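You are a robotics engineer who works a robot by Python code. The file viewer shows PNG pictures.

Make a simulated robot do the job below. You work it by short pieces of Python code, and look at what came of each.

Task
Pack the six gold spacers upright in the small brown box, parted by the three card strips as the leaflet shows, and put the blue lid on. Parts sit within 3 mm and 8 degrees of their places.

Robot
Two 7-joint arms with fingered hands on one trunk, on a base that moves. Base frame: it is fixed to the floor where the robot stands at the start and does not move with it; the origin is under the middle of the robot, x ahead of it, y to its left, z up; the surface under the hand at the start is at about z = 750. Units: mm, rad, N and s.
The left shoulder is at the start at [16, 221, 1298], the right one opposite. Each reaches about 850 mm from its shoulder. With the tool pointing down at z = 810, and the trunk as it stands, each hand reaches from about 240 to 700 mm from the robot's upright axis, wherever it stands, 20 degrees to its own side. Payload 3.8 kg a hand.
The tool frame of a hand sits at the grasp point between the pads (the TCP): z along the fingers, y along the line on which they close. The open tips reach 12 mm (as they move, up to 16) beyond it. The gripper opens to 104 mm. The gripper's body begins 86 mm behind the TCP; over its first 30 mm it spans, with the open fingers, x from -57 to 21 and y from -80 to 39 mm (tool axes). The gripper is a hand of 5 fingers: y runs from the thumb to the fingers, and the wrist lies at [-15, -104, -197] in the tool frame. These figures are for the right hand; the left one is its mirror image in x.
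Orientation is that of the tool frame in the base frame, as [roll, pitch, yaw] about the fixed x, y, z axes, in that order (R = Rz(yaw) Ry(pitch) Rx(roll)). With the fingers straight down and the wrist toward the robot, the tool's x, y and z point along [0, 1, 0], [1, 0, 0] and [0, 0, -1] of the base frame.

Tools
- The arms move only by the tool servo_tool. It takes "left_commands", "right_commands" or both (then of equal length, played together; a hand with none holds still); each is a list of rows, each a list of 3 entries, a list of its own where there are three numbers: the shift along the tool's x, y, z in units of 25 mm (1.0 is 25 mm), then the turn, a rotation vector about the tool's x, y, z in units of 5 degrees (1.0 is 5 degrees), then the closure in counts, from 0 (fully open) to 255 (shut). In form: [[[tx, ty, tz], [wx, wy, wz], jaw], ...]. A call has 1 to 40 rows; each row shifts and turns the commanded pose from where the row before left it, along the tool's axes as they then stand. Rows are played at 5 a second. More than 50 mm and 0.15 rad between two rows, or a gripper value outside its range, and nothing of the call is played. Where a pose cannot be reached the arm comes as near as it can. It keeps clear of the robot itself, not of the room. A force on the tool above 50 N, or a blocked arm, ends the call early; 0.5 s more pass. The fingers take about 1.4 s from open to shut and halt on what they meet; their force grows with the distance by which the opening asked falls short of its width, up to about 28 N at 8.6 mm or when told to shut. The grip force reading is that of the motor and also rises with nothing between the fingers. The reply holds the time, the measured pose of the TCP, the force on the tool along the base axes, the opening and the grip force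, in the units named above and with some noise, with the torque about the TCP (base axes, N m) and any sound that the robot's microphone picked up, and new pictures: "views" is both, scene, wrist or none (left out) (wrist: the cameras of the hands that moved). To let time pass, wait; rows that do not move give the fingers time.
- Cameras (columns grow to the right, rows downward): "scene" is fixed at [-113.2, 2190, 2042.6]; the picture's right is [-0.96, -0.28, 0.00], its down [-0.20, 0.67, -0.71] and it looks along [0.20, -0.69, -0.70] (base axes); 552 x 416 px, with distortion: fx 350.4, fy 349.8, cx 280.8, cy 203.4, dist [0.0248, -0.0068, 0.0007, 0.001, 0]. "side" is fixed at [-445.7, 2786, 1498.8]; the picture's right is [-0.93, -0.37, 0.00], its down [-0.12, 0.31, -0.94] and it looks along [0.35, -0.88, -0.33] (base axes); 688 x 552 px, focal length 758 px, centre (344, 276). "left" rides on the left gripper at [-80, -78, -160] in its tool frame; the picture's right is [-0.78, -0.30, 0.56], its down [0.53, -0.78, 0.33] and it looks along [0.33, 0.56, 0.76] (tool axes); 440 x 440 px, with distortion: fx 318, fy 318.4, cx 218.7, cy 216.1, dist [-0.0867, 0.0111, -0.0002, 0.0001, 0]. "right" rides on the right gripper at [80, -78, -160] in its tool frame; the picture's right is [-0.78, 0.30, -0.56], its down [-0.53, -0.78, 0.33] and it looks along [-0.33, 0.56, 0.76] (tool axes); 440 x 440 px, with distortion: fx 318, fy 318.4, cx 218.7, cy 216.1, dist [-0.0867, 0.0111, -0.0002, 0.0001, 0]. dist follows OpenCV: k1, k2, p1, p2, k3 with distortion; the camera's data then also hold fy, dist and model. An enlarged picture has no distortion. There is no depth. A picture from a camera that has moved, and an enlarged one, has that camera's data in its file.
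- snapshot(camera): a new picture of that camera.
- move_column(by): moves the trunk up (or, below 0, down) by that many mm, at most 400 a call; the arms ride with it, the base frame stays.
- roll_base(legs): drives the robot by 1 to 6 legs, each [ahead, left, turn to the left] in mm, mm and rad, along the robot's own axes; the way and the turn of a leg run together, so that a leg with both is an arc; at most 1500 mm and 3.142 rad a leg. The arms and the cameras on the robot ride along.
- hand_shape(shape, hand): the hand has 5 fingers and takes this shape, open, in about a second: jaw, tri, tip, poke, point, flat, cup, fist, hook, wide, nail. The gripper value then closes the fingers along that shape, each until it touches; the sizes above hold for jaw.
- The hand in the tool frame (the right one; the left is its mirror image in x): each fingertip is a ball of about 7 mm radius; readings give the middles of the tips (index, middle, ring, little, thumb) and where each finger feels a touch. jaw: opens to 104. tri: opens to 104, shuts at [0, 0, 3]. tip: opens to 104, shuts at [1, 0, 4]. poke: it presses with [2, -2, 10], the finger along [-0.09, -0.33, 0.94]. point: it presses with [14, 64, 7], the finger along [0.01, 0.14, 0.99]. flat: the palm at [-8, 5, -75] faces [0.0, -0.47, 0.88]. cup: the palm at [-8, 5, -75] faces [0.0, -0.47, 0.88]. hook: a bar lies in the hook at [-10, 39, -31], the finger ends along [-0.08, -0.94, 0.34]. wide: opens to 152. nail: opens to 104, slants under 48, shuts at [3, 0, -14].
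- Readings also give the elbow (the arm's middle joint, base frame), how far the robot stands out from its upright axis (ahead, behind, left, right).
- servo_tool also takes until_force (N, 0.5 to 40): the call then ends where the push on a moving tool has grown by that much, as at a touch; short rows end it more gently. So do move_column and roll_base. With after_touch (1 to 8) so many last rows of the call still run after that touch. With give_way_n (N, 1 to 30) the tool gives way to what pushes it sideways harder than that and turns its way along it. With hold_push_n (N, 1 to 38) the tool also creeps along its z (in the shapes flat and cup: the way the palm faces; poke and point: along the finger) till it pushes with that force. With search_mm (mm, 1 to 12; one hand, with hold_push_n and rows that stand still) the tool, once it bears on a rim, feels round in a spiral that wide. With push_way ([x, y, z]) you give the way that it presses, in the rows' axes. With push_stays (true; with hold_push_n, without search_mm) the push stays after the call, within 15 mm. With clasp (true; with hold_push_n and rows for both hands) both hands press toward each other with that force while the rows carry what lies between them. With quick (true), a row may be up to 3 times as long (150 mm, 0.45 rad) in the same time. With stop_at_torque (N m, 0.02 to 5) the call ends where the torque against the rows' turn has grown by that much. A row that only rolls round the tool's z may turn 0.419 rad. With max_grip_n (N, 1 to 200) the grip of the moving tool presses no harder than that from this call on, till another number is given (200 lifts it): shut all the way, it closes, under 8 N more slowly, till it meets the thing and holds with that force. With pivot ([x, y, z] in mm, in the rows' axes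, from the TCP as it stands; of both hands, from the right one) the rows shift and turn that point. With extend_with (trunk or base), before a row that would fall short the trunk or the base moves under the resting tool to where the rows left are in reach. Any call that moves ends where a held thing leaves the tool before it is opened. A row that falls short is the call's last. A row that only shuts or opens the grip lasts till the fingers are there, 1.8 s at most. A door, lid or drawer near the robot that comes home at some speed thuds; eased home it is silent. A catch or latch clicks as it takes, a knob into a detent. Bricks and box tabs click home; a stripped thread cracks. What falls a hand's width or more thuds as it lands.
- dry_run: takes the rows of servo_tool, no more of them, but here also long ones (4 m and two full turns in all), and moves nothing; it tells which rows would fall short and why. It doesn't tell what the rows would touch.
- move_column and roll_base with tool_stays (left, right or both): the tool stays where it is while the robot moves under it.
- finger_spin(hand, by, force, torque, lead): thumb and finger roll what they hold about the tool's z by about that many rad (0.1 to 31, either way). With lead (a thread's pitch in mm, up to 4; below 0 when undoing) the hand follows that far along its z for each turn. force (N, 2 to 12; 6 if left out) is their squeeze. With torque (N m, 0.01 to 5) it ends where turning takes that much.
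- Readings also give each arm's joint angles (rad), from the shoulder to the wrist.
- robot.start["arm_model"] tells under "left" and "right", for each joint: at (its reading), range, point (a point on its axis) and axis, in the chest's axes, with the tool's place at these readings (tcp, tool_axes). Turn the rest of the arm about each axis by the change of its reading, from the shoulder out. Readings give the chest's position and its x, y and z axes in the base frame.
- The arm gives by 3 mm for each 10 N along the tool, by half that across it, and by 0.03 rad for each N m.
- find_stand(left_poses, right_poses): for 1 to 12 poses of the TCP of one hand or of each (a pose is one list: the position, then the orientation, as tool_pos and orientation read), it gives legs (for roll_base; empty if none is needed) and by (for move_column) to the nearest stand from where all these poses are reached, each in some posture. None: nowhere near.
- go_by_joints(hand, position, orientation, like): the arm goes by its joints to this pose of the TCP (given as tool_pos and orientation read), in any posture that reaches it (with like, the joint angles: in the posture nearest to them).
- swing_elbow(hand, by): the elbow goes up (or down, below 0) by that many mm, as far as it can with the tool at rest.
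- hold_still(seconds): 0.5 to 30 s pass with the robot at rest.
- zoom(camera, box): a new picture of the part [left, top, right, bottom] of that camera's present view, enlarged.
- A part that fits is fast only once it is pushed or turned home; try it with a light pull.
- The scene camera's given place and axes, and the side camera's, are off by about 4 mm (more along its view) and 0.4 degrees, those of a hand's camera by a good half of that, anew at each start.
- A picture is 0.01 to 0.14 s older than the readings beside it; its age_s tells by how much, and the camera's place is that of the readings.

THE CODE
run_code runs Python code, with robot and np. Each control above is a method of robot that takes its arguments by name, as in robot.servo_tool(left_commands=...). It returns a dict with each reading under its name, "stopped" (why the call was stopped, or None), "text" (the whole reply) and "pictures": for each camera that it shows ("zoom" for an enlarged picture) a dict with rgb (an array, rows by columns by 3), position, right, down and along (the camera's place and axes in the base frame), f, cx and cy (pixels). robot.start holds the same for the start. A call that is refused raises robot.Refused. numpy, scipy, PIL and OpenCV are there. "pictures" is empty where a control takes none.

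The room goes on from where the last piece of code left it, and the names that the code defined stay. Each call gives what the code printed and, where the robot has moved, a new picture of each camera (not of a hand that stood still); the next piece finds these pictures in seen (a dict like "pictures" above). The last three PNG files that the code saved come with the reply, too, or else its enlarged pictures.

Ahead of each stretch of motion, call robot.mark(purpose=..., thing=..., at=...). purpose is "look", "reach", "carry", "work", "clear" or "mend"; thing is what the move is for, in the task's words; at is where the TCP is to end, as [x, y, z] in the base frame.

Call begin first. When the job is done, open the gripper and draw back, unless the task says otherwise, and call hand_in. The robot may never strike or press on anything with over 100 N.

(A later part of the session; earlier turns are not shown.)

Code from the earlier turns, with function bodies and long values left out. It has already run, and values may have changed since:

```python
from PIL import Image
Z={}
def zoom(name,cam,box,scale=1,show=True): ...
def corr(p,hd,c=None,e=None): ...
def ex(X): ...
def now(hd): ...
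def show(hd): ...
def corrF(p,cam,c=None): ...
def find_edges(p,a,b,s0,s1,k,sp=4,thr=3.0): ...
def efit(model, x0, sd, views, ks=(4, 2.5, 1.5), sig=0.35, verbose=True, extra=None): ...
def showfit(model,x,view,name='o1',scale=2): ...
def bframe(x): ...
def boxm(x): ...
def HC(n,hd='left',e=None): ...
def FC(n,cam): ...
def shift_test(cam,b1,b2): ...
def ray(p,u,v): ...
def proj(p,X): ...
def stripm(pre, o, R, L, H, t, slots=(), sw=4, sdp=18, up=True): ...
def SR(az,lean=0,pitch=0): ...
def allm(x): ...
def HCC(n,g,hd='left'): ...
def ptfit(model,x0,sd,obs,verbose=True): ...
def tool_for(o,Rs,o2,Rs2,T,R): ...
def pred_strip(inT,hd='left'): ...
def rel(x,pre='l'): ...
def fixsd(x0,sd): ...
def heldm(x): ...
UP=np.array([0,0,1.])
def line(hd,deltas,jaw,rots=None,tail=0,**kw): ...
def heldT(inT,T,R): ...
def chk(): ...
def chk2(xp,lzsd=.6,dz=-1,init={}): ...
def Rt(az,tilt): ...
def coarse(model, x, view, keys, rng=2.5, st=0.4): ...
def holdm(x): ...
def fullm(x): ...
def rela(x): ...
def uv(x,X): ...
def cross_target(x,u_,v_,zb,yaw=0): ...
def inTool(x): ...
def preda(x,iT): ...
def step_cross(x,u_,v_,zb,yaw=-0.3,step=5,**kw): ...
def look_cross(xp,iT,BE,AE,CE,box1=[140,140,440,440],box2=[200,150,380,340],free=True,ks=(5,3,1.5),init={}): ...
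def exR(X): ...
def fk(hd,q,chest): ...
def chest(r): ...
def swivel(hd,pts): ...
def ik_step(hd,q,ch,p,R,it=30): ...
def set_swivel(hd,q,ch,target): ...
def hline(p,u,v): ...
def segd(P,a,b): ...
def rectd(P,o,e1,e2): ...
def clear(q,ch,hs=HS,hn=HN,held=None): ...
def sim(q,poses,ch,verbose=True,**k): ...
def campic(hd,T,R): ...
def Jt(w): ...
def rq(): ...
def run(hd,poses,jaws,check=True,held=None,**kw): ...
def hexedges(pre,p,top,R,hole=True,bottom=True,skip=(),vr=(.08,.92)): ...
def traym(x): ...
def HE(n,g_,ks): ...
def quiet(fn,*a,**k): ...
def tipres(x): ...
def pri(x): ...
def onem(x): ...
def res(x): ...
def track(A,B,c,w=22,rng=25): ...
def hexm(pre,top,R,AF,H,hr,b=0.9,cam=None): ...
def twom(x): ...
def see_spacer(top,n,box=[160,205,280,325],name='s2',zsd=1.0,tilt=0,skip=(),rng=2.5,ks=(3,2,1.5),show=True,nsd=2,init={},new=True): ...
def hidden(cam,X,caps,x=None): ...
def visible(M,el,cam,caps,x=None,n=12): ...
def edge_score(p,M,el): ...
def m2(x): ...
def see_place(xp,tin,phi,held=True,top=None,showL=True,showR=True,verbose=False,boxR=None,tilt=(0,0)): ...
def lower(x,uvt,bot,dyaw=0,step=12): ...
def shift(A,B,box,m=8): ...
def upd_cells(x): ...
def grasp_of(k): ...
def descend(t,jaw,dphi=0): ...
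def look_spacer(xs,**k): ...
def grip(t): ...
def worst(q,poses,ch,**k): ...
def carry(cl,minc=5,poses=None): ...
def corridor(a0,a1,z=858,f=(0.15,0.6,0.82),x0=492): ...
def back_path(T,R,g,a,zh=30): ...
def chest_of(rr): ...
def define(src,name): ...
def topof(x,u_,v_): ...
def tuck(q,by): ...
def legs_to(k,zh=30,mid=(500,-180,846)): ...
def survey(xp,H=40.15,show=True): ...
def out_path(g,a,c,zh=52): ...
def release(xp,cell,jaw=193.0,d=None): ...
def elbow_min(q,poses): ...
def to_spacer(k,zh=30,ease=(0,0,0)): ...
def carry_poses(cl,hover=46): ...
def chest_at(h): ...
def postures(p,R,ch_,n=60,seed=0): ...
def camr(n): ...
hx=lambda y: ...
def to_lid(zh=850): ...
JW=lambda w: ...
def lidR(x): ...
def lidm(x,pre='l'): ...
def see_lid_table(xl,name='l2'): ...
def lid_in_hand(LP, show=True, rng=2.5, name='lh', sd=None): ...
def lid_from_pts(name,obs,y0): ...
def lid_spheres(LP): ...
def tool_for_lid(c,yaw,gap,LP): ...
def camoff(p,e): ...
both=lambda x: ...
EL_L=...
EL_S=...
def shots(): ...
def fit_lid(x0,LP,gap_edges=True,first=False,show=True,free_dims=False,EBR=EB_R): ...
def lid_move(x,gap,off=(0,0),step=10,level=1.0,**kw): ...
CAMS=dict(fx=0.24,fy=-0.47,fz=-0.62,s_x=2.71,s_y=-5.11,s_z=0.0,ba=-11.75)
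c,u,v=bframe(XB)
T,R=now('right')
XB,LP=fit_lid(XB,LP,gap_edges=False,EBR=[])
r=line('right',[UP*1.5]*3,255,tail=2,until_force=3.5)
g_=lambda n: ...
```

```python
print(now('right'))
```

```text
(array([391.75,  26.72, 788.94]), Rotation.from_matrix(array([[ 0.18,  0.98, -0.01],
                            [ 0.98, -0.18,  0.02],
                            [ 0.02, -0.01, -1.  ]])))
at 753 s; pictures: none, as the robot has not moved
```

```python
zoom('q0','side',[361,160,451,232],2,False)
robot.mark(purpose='work',thing='blue lid',at=[391.6,27,795])
r=line('right',[UP*1.5]*4,255,tail=3)
print(r['text'][:1500])
zoom('q1','side',[361,160,451,232],2)
print(shift(g_('q0'),g_('q1'),(180,338,225,398),m=14) if True else None)
print(shift(g_('q0'),g_('q1'),(190,420,240,455),m=14))
```

```text
t 757.4 stopped None pos [390.4, 27.2, 793.2] az -10.57 z-axis [-0.72  1.3 ] F [-2.1, -0.1, 0.0] w 104.6 grip 3.9 elbow [79.8, -228.7, 1011.7]
right now [390.77  26.8  791.69] az -10.62 zaxis [-0.76  1.39]
t: 757.4
left_tool_pos: [425.2, 264.4, 945.6]
left_orientation: [-3.141, -0.005, -0.04]
left_ft_force: [0.0, 0.4, -0.1]
left_mean force: [-0.3, -0.06, -0.14]
left_ft_torque: [0.03, -0.01, 0.0]
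left_gripper_width: 95.3
left_grip_force: 0.1
left_shape: tri
left_fingertips: [[-8.5, 58.5, 3.2], [8.4, 59.2, 2.3], [25.0, -6.7, -54.9], [35.9, -7.9, -61.6], [-0.6, -60.6, 0.5]]
left_joint angles: [0.412, 0.813, -0.347, 1.585, 1.506, -1.553, -1.323]
left_elbow: [122.4, 424.6, 1116.2]
right_tool_pos: [390.4, 27.2, 793.2]
right_orientation: [-3.125, -0.02, 1.386]
right_ft_force: [-2.1, -0.1, 0.0]
right_mean force: [-1.76, 0.55, -0.43]
right_ft_torque: [-0.03, -0.01, 0.05]
right_gripper_width: 104.6
right_grip_force: 3.9
right_shape: wide
right_fingertips: [[5.6, 62.2, 2.7], [-10.6, 57.8, 3.8], [-28.6, 57.3, -0.4], [-42.6, 58.5, -19.7], [0.1, -62.3, 1.7]]
right_touch: [[6.6, 52.6, -8.4], [-10.4, 52.2, 4.2], [-27.9, 51.9, -0.1], -, [-0.3, -53.5, -6.8]]
right_joint angles: [0.176, 0.101, -0.904, 1.581, -0.375, -1.299, 1.162]
right_elbow: [79.8, -228.7, 1011.7]
right joints allow a turn about the tool's z of: [0.698, -3.142]
trunk travel left (down, up): [-369.0, 87.0]
robot x, y, heading: [0.2, 0.1, 0.001]
stands out: [490.0, 330.0, 501.0, 296.0]
chest position: [-23.7, 0.6, 1298.5]
chest axes: [[0.9998, 0.0, -0.0215], [0.0, 1.0, -0.0001], [0.0215, 0.0001, 0.9998]]
(np.float32(-0.96), np.float32(-2.25), 0.992)
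(np.float32(-1.17), np.float32(-0.57), 0.979)
at 759 s; pictures: scene, right, side, q1.png
```

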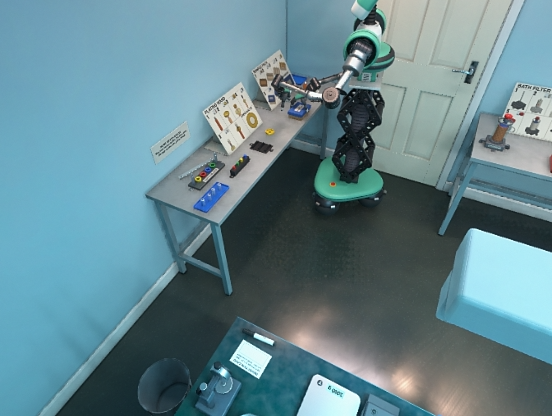

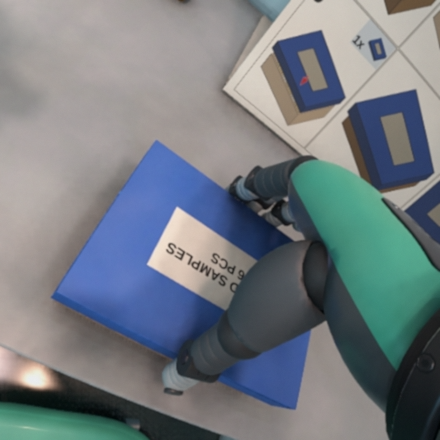

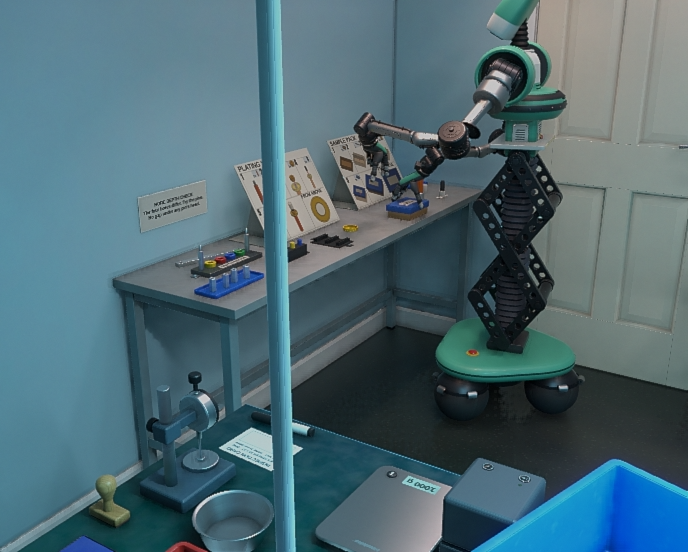

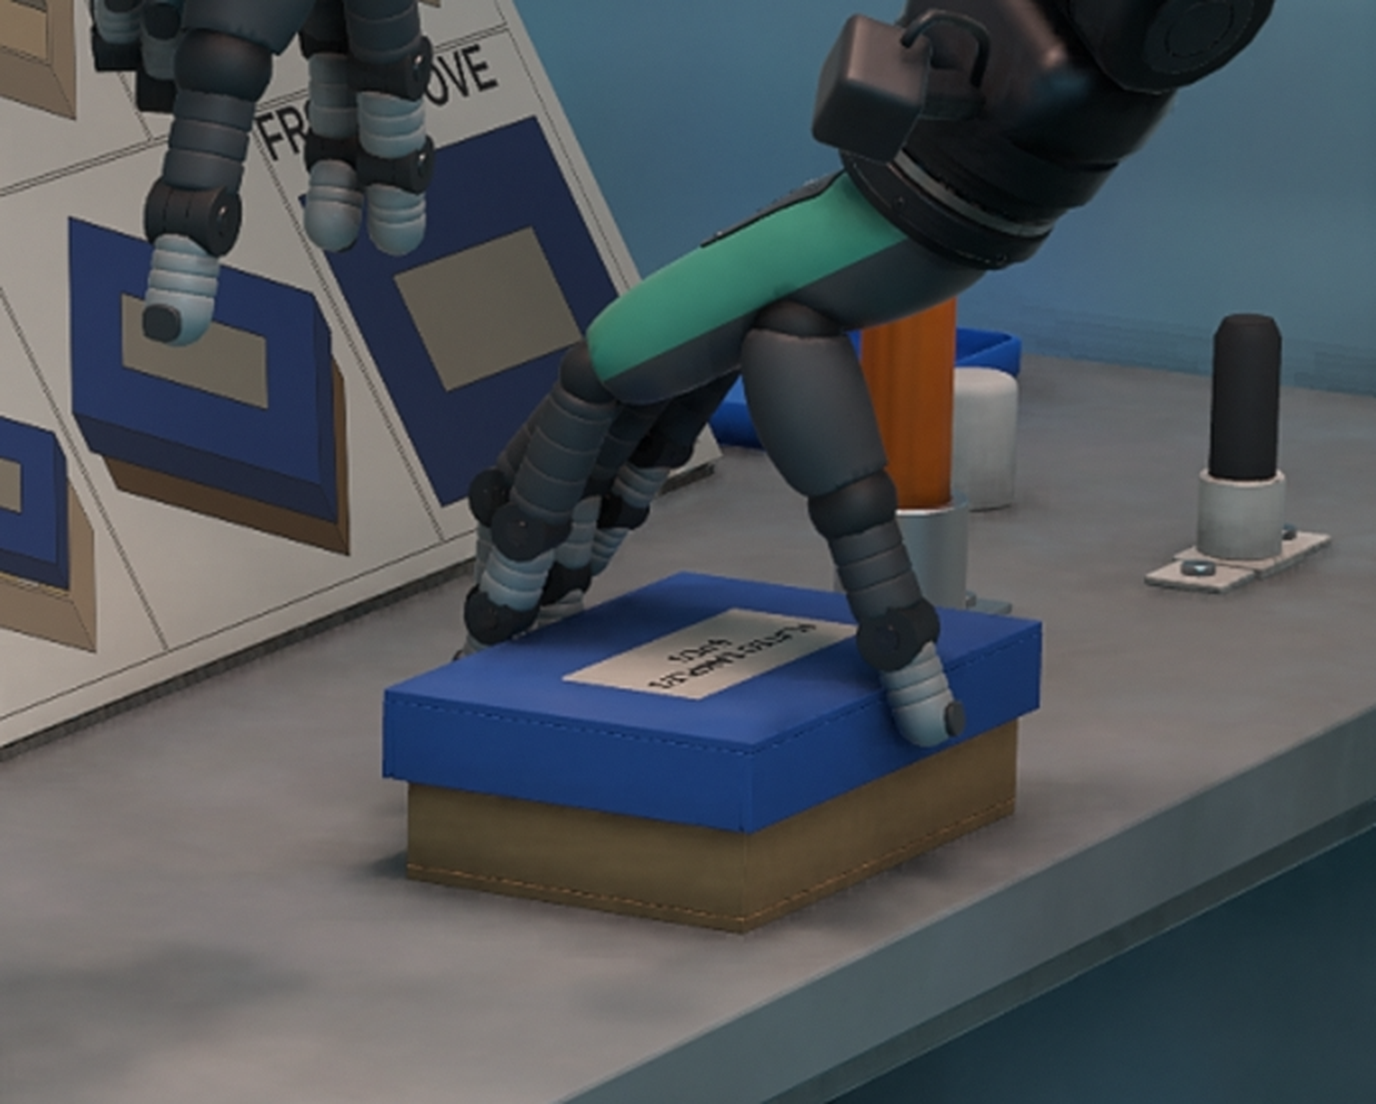

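```python
r=line('right',[UP*1.5+np.array([-0.4,0.1,0])]*2,255,tail=3)
print(r['right_mean force'])
zoom('q2','side',[361,160,451,232],2)
print(shift(g_('q0'),g_('q2'),(180,338,225,398),m=14))
print(shift(g_('q0'),g_('q2'),(190,420,240,455),m=14))
print(shift(g_('q0'),g_('q2'),(490,300,530,362),m=14))
print(shift(g_('q0'),g_('q2'),(350,360,400,422),m=14))
```

```text
t 762.3 stopped None pos [389.4, 28.4, 795.8] az -10.57 z-axis [-0.71  1.36] F [-0.1, 0.1, -0.8] w 103.9 grip 4.8 elbow [78.4, -226.7, 1010.5]
right now [389.35  28.01 795.48] az -10.69 zaxis [-0.86  1.46]
[0.01, 0.12, -0.33]
(np.float32(-0.17), np.float32(-4.94), 0.994)
(np.float32(0.08), np.float32(-0.12), 0.99)
(np.float32(0.59), np.float32(-7.18), 0.971)
(np.float32(-0.56), np.float32(-4.19), 0.985)
at 764 s; pictures: scene, side, q2.png
```

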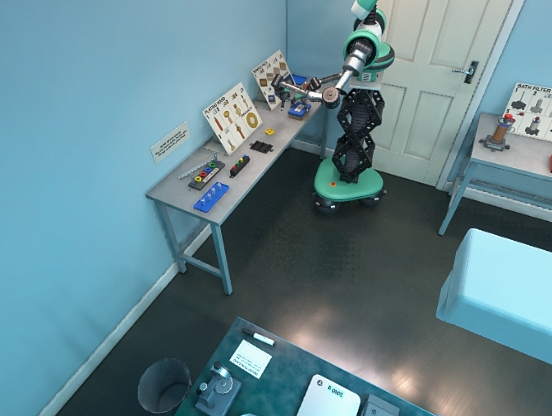

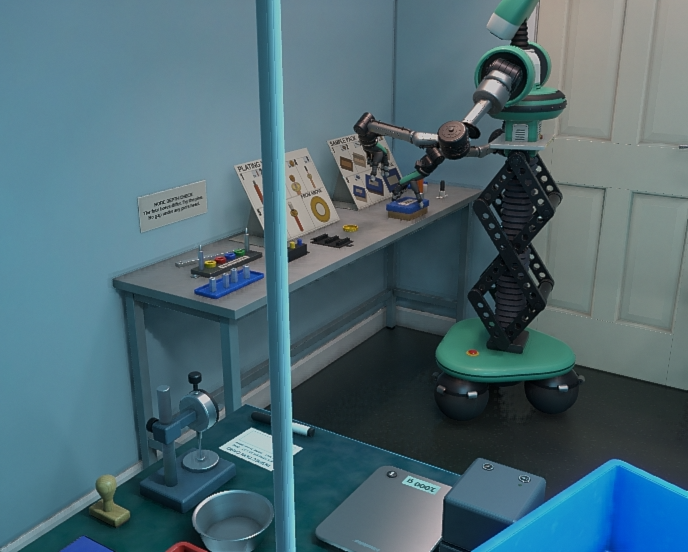

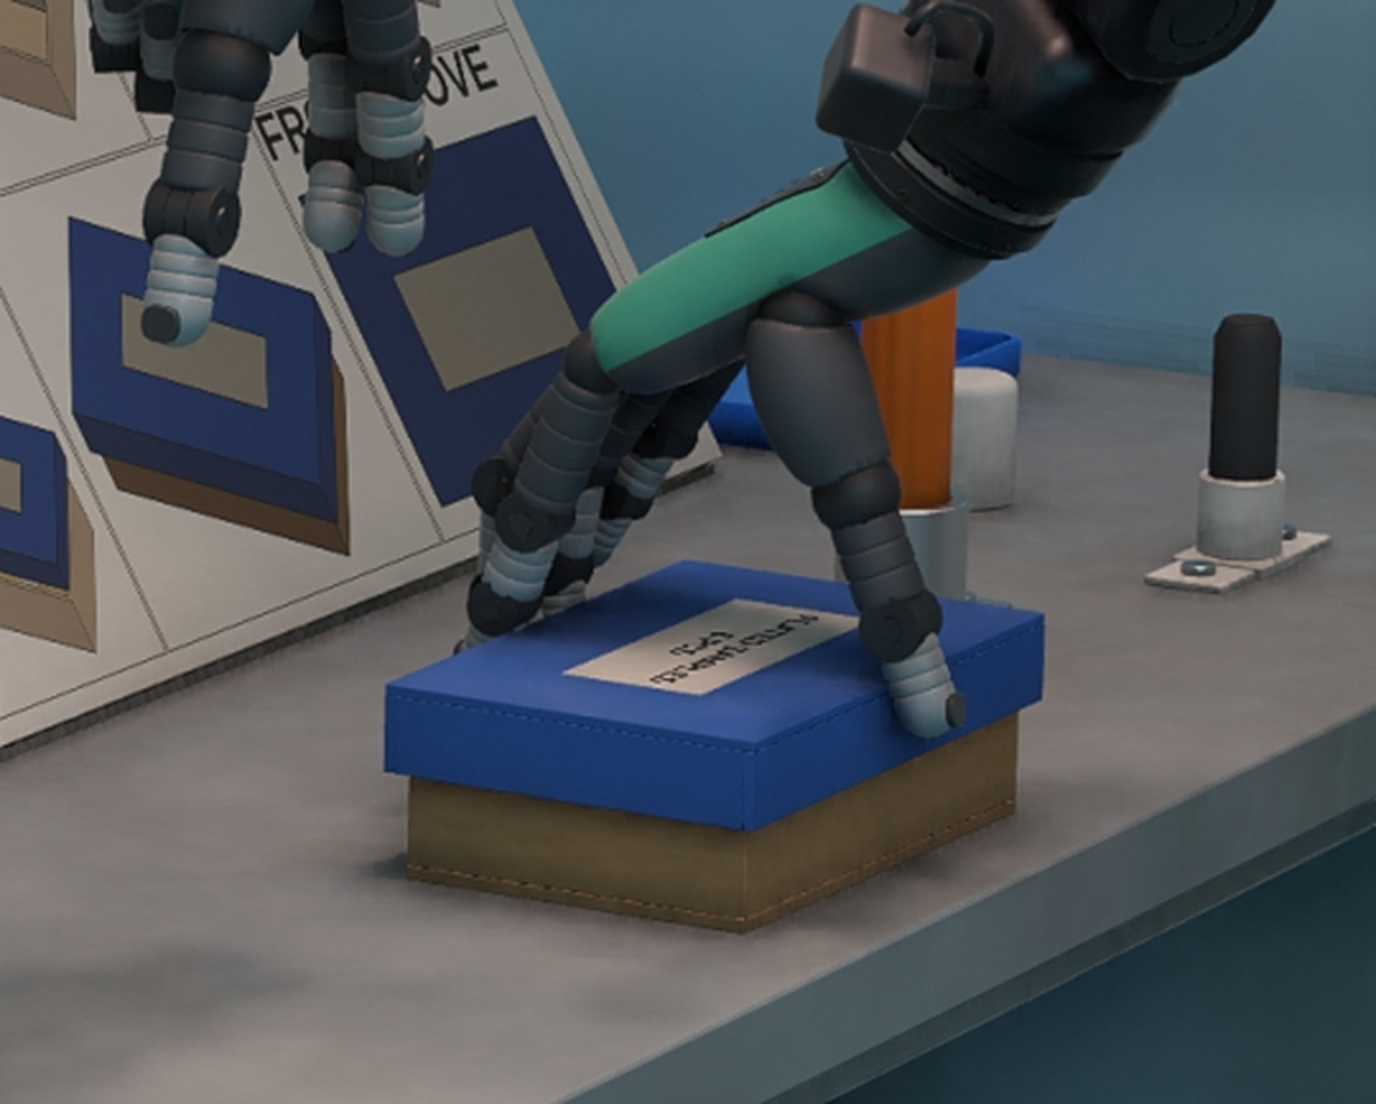

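```python
p=robot.snapshot(camera='left')['pictures']['left']
Image.fromarray(p['rgb']).resize((880,880),Image.LANCZOS).save('L.png')
zoom('lf','right',[220,0,440,220],2)
import os,glob
print(sorted(glob.glob('*.png'),key=os.path.getmtime)[:40], os.getcwd())
```

```text
['boxL.png', 'boxS.png', 'boxC.png', 'stL.png', 'stS.png', 'stC.png', 'spR.png', 'lidR.png', 'rS.png', 'lf4.png', 'lf3.png', 's_sl.png', 'L1.png', 'stL1.png', 'stL2.png', 'stL2b.png', 'fL2.png', 'g1.png', 'g1S.png', 'g2.png', 'g2S.png', 'h1.png', 'h1S.png', 'h1b.png', 'h1c.png', 'h1d.png', 'i1.png', 'i1S.png', 'i1C.png', 'j1.png', 'j1b.png', 'j1C.png', 'k1.png', 'k2.png', 'm1S.png', 'm1c.png', 'n1c.png', 'n1d.png', 'n1e.png', 'k1C.png'] /workdir/runs/start0
at 766 s; pictures: L.png, lf.png
```

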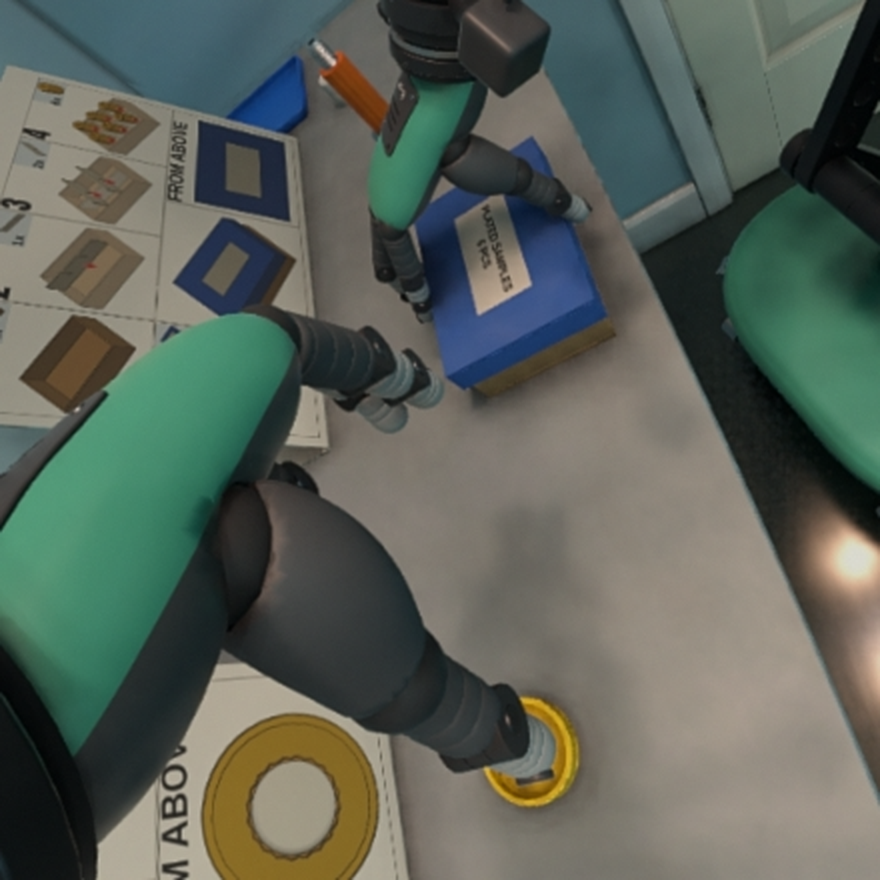

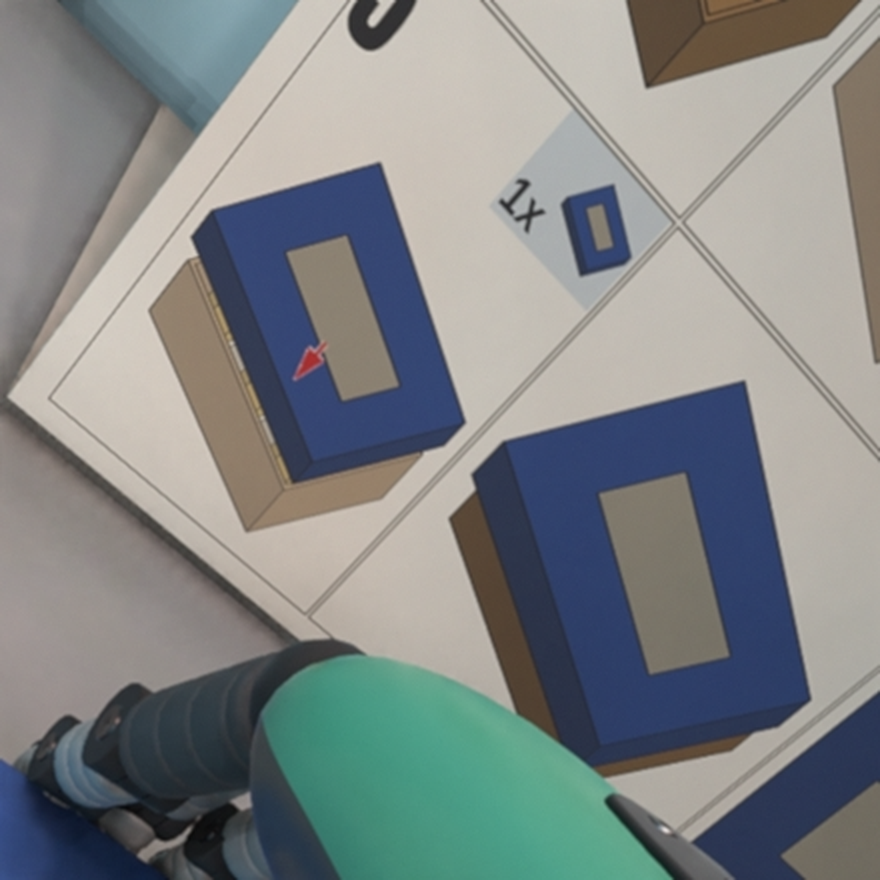

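```python
def fit2(x0,ELL=EL_L,ELS=EL_S,extraV=[],sd_extra={},show=True):
    cL=camoff(corr(Z['cL'],'left'),'f');cS=camoff(corrF(Z['cS'],'side'),'s_')
    bl=[('vFL',.05,.45),('vNL',.05,.4),('bL',.05,.95)]
    bs=[('vFL',.05,.5),('vNR',.05,.5),('bL',.03,.97),('bN',.03,.97)]
    V=[('cL',cL,bl+ELL),('cS',cS,bs+ELS)]+extraV
    sd=dict(lx=2,ly=2,lz=2,la=.8,lp=1,lr=1,bx=1.5,by=1.5,ba=.5,fx=.7,fy=.7,fz=.7);sd.update(sd_extra)
    x,txt=quiet(efit,both,x0,sd,V,ks=(5,4,3,2,1.5));print(txt)
    w=uv(x,np.array([x['lx'],x['ly'],x['lz']]))
    M=lidm(x)
    print('lid off box u,v',np.round(w[:2],2),'top z %.1f'%x['lz'],'yaw %.2f'%(x['la']-x['ba']),'pitch %.2f roll %.2f'%(x['lp'],x['lr']),'top corners',[round(M['V'+k][1][2],1) for k in ('FL','FR','NL','NR')])
    if show: showfit(both,x,V[0],'o1');showfit(both,x,V[1],'o2')
    return x
shots()
x0=dict(XB,lx=389,ly=27,lz=802.5,la=-11.75,lp=0,lr=-0.5,bx=388.5,by=26.2,**CAMS)
X2=fit2(x0)
```

```text
bx 388.63(0.09)  by 25.80(0.26)  ba -11.71(0.06)  fx -0.56(0.12)  fy 1.35(0.34)  fz 2.36(0.23)  lx 388.18(0.11)  ly 27.64(0.34)  lz 803.87(0.11)  lr -0.41(0.05)  lp 0.52(0.05)  la -11.80(0.04)
cL/vFL n5 0.07~0.04  cL/vNL n4 -0.05~0.21  cL/bL n42 -0.14~0.04  cL/TL n49 0.06~0.08  cL/BL n47 0.02~0.04  cL/TF n8 0.11~0.04  cL/TF n15 0.42~0.09  cL/TR n6 0.06~0.02  cL/TR n10 0.24~0.04  cL/BN n26 -0.14~0.03  cL/TN n25 0.10~0.10  cL/AF n30 0.01~0.02  cL/AN n27 -0.23~0.03  cL/AL n16 -0.25~0.01  cS/vFL n9 0.04~0.14  cS/vNR n9 0.02~0.03  cS/bL n40 0.41~0.09  cS/bN n34 0.34~0.14  cS/BL n43 0.03~0.05  cS/BN n10 -0.57~0.09  cS/BN n14 0.03~0.07  cS/VFL n8 -0.03~0.04  cS/VNR n8 -0.09~0.05  cS/TF n9 -0.24~0.07  cS/TL n43 0.23~0.03  cS/TN n14 0.26~0.05  cS/AL n14 -0.89~0.08

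lid off box u,v [-0.81  1.72] top z 803.9 yaw -0.09 pitch 0.52 roll -0.41 top corners [np.float64(802.8), np.float64(803.9), np.float64(803.8), np.float64(804.9)]
at 769 s; pictures: o1.png, o2.png
```

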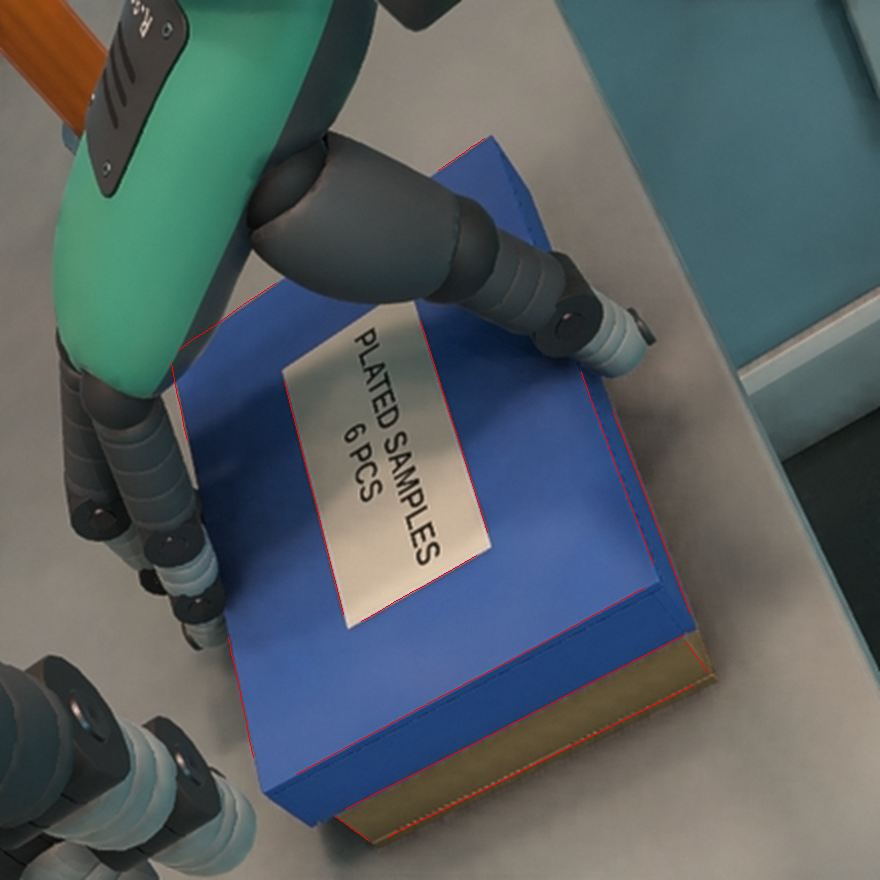

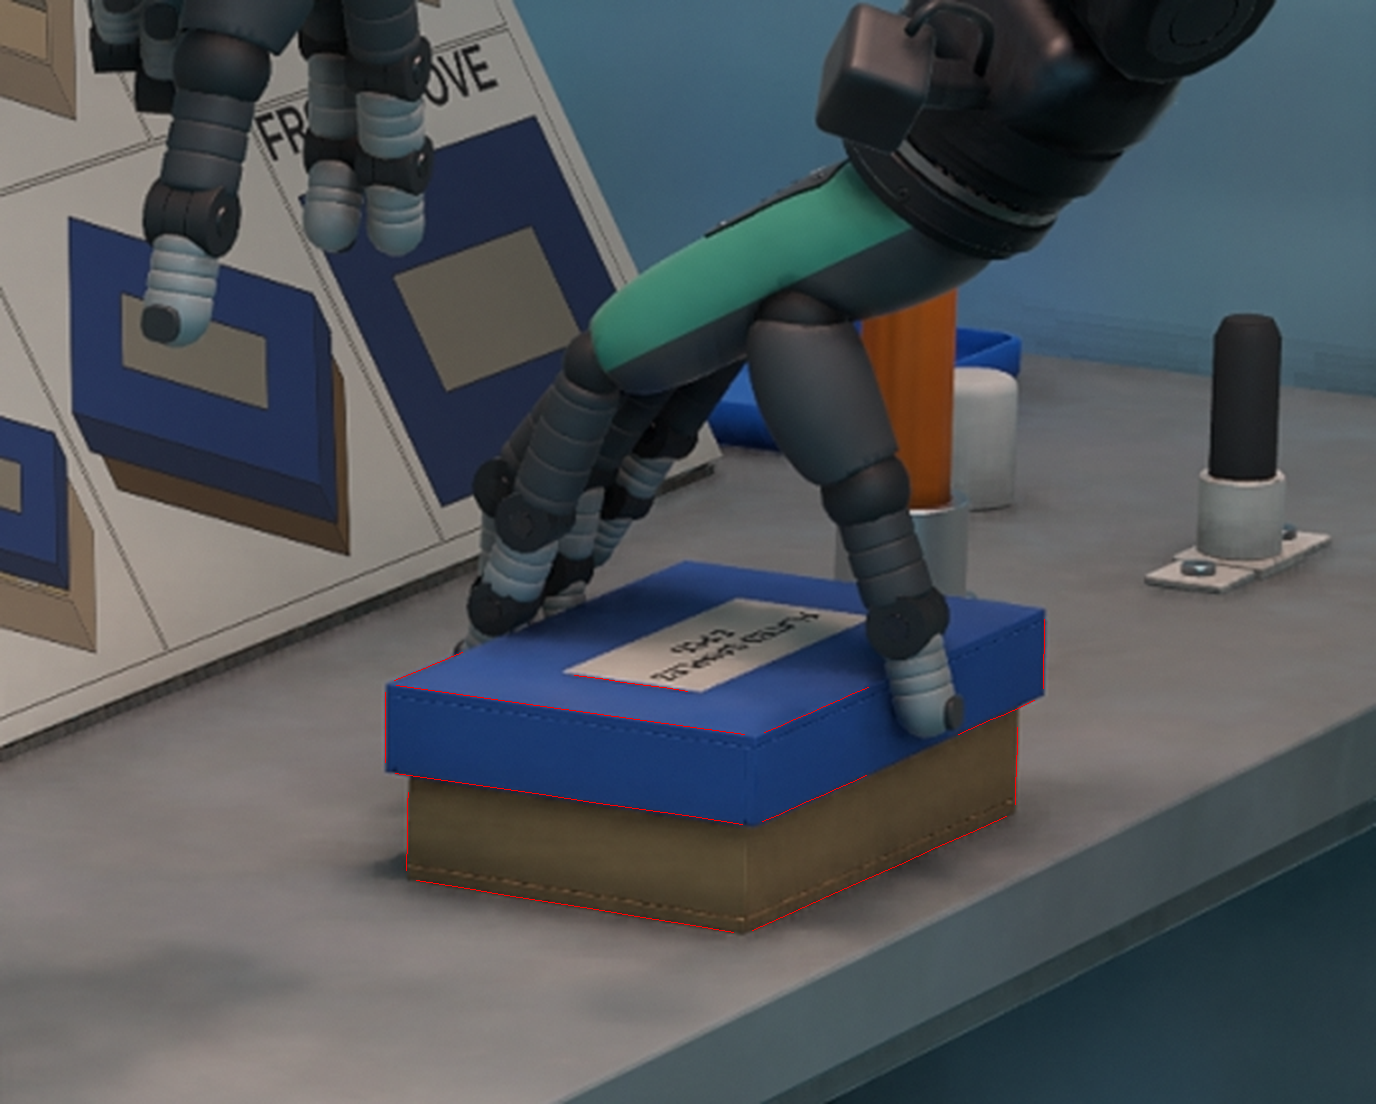

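```python
x0=dict(X2,fx=-0.3,fy=-0.5,fz=0.5,by=26.0,ly=26.8)
cL=camoff(corr(Z['cL'],'left'),'f')
y=coarse(both,x0,('cL',cL,EL_L),[('fx','fy')],rng=3)
print({k:round(float(y[k]),2) for k in ('fx','fy','fz')})
showfit(both,y,('cL',cL,[('vFL',.0,.45),('vNL',.0,.4),('bL',.0,1),('bN',.5,1)]+EL_L),'o1',scale=3)
```

```text
{'fx': -0.5, 'fy': 0.1, 'fz': 0.5}
at 769 s; pictures: o1.png
```

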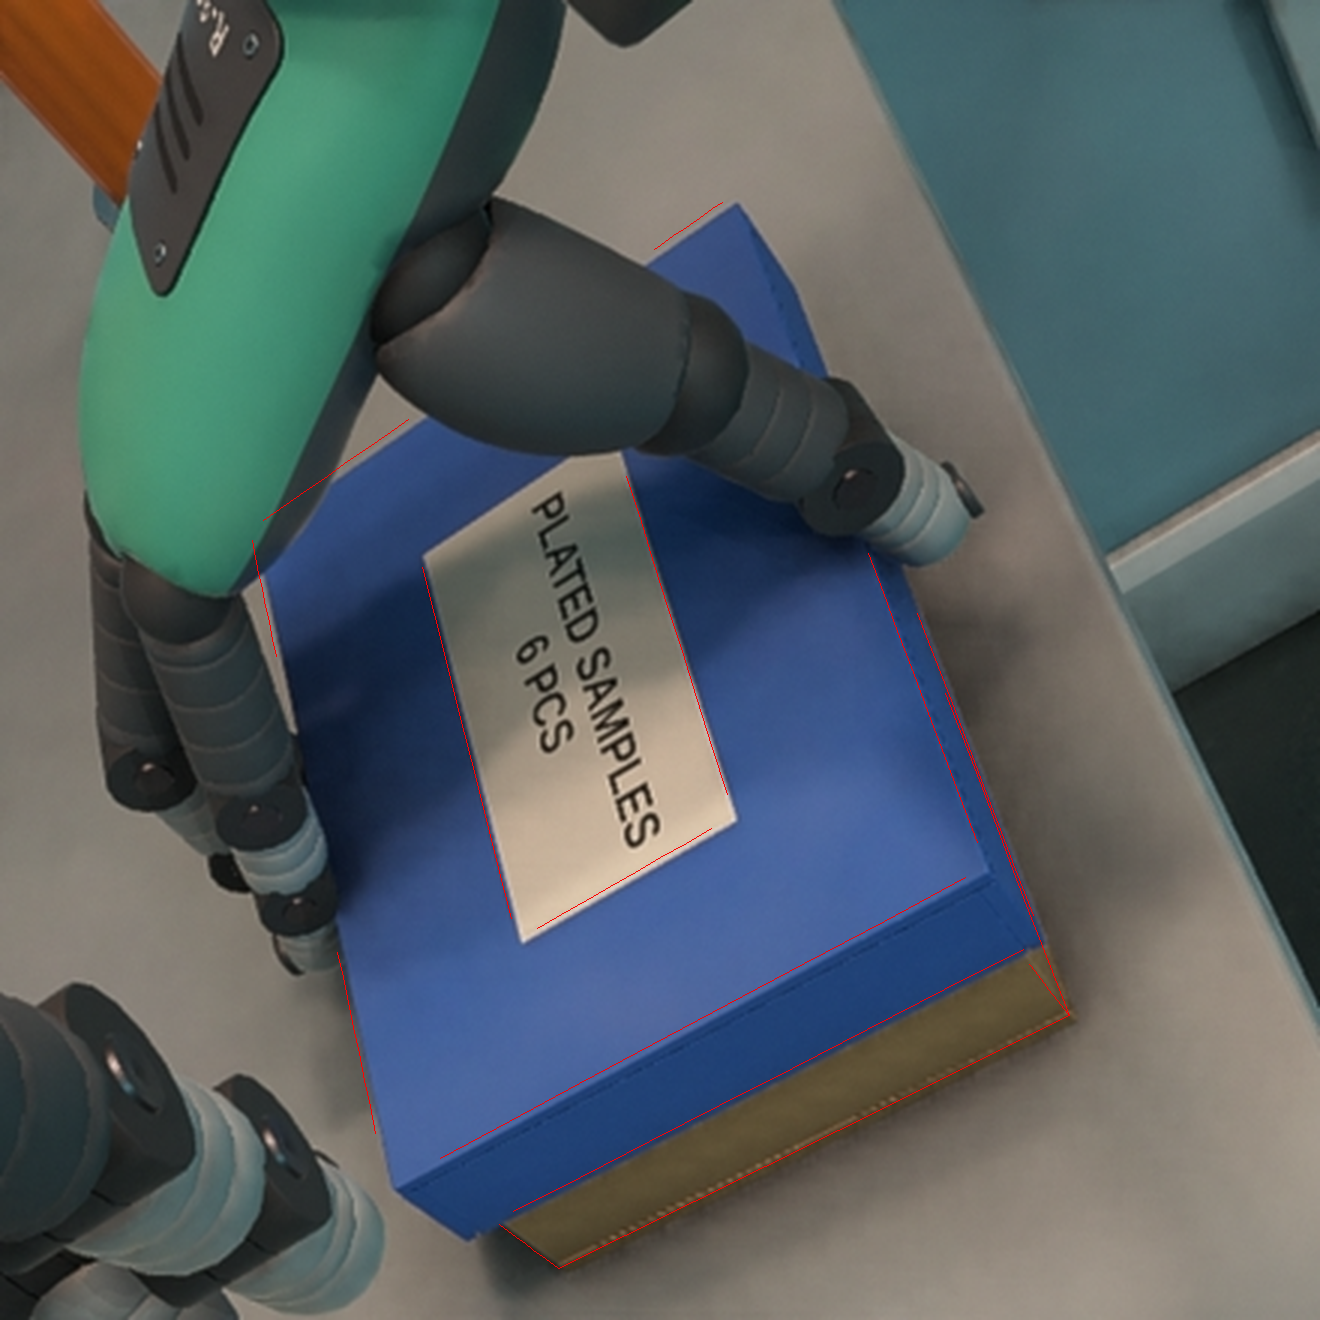

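```python
robot.mark(purpose='work',thing='blue lid',at=[390,26.8,786])
d=[np.array([0.15,-0.55,-1.0])]*2+[np.array([-0.05,0,-1.5])]*17
r=line('right',d,255,until_force=20)
print(r['right_ft_force'],r['right_ft_torque'],r['right_touch'],r['right_fingertips']);print([l for l in r['text'].split('\n') if 'sound' in l.lower() or 'stop' in l.lower() or 'click' in l.lower()])
zoom('q3','side',[361,160,451,232],2)
for b in [(180,338,225,398),(490,300,530,362),(350,360,400,422),(190,420,240,455)]: print(shift(g_('q0'),g_('q3'),b,m=14))
```

```text
t 774.9 stopped stopped in row 19 (right hand): the force on the tool changed by as much as was asked; the commanded pose now lies on the row's line, as far along as the tool got pos [392.9, 29.1, 783.3] az -10.71 z-axis [-1.08  2.19] F [-2.2, -0.9, 6.0] w 105.2 grip 3.8 elbow [78.9, -223.7, 1011.4]
right now [392.23  29.32 783.2 ] az -10.75 zaxis [-0.97  2.15]
[-2.2, -0.9, 6.0] [0.07, 0.08, -0.03] [[7.5, 51.8, -16.3], [-10.6, 52.0, 4.1], None, None, [0.7, -53.6, -15.5]] [[5.9, 63.5, 1.2], [-11.0, 58.1, 4.5], [-28.0, 57.5, 1.2], [-42.6, 58.5, -19.7], [0.2, -64.2, -0.4]]
["stopped in row 19 (right hand): the force on the tool changed by as much as was asked; the commanded pose now lies on the row's line, as far along as the tool got"]
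(np.float32(-3.46), np.float32(-0.24), 0.985)
(np.float32(-3.74), np.float32(-0.07), 0.982)
(np.float32(-3.45), np.float32(-0.32), 0.98)
(np.float32(-2.34), np.float32(-0.24), 0.984)
at 776 s; pictures: scene, right, side, q3.png
```

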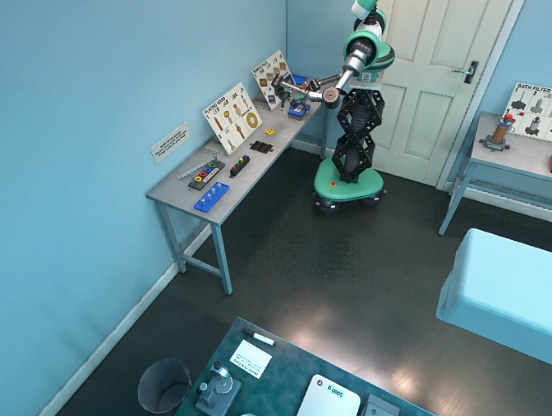

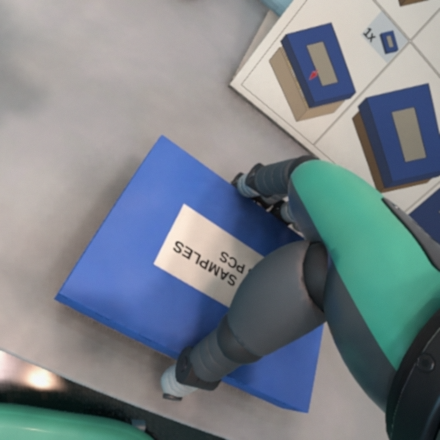

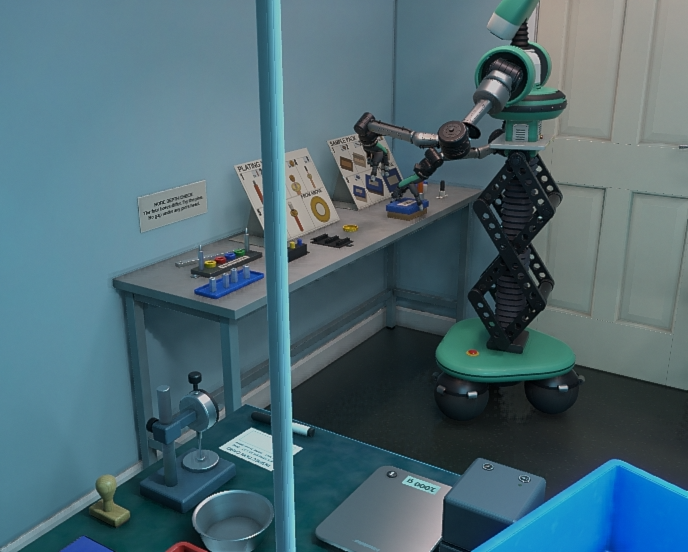

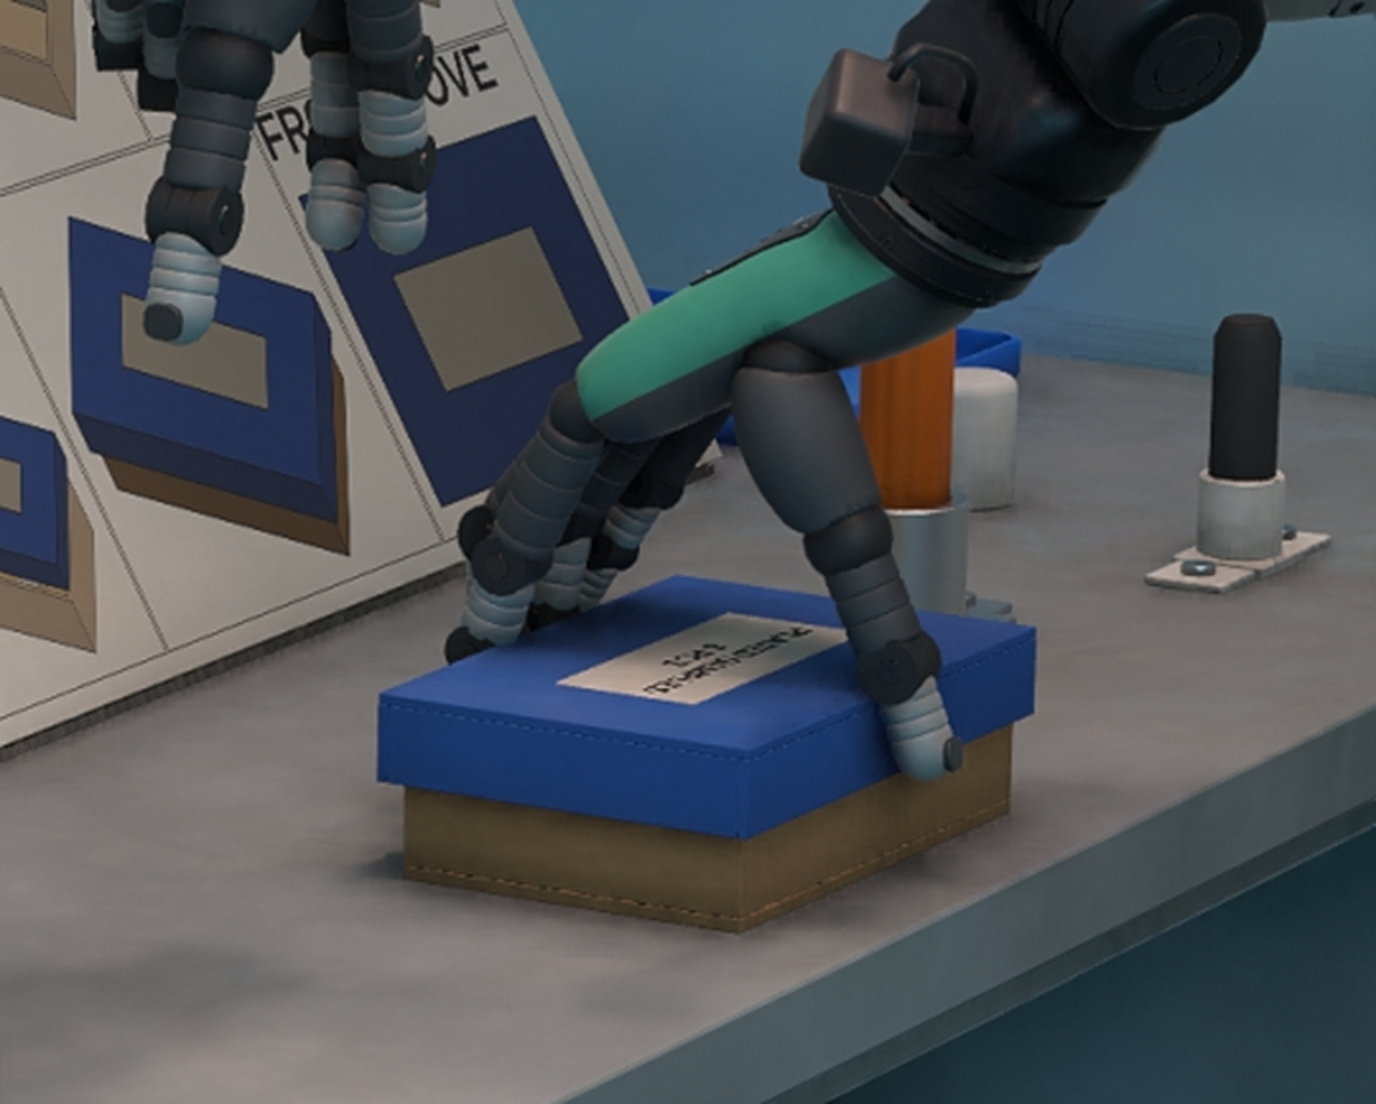

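```python
print(JW(124))
robot.mark(purpose='clear',thing='blue lid',at=[372,22,903])
j=JW(124)
d=[UP*3,np.zeros(3),UP*6,UP*12,UP*18,UP*20,np.array([-4,-1,20.]),np.array([-7,-2,18.]),np.array([-6,-2,14.]),np.array([-3,-1,8.])]
r=line('right',d,[255]+[j]*5+[j*.75,j*.5,j*.25,0],tail=1)
print(r['right_ft_force'],r['right_touch'] if 'right_touch' in r else None)
zoom('q4','side',[361,160,451,232],2)
for b in [(180,338,225,398),(490,300,530,362),(350,360,400,422),(190,420,240,455)]: print(shift(g_('q3'),g_('q4'),b,m=14))
```

```text
46.97368421052632
t 780.8 stopped None pos [374.4, 23.3, 899.8] az -10.72 z-axis [-0.99  2.05] F [1.0, -0.6, -1.3] w 151.6 grip 0.0 elbow [80.3, -237.2, 1014.1]
right now [374.85  22.13 897.17] az -10.68 zaxis [-0.9   2.03]
[1.0, -0.6, -1.3] None
(np.float32(-0.16), np.float32(-0.94), 0.981)
(np.float32(-0.04), np.float32(-0.97), 0.995)
(np.float32(0.37), np.float32(-1.04), 0.968)
(np.float32(0.05), np.float32(-0.12), 0.989)
at 782 s; pictures: scene, right, side, q4.png
```

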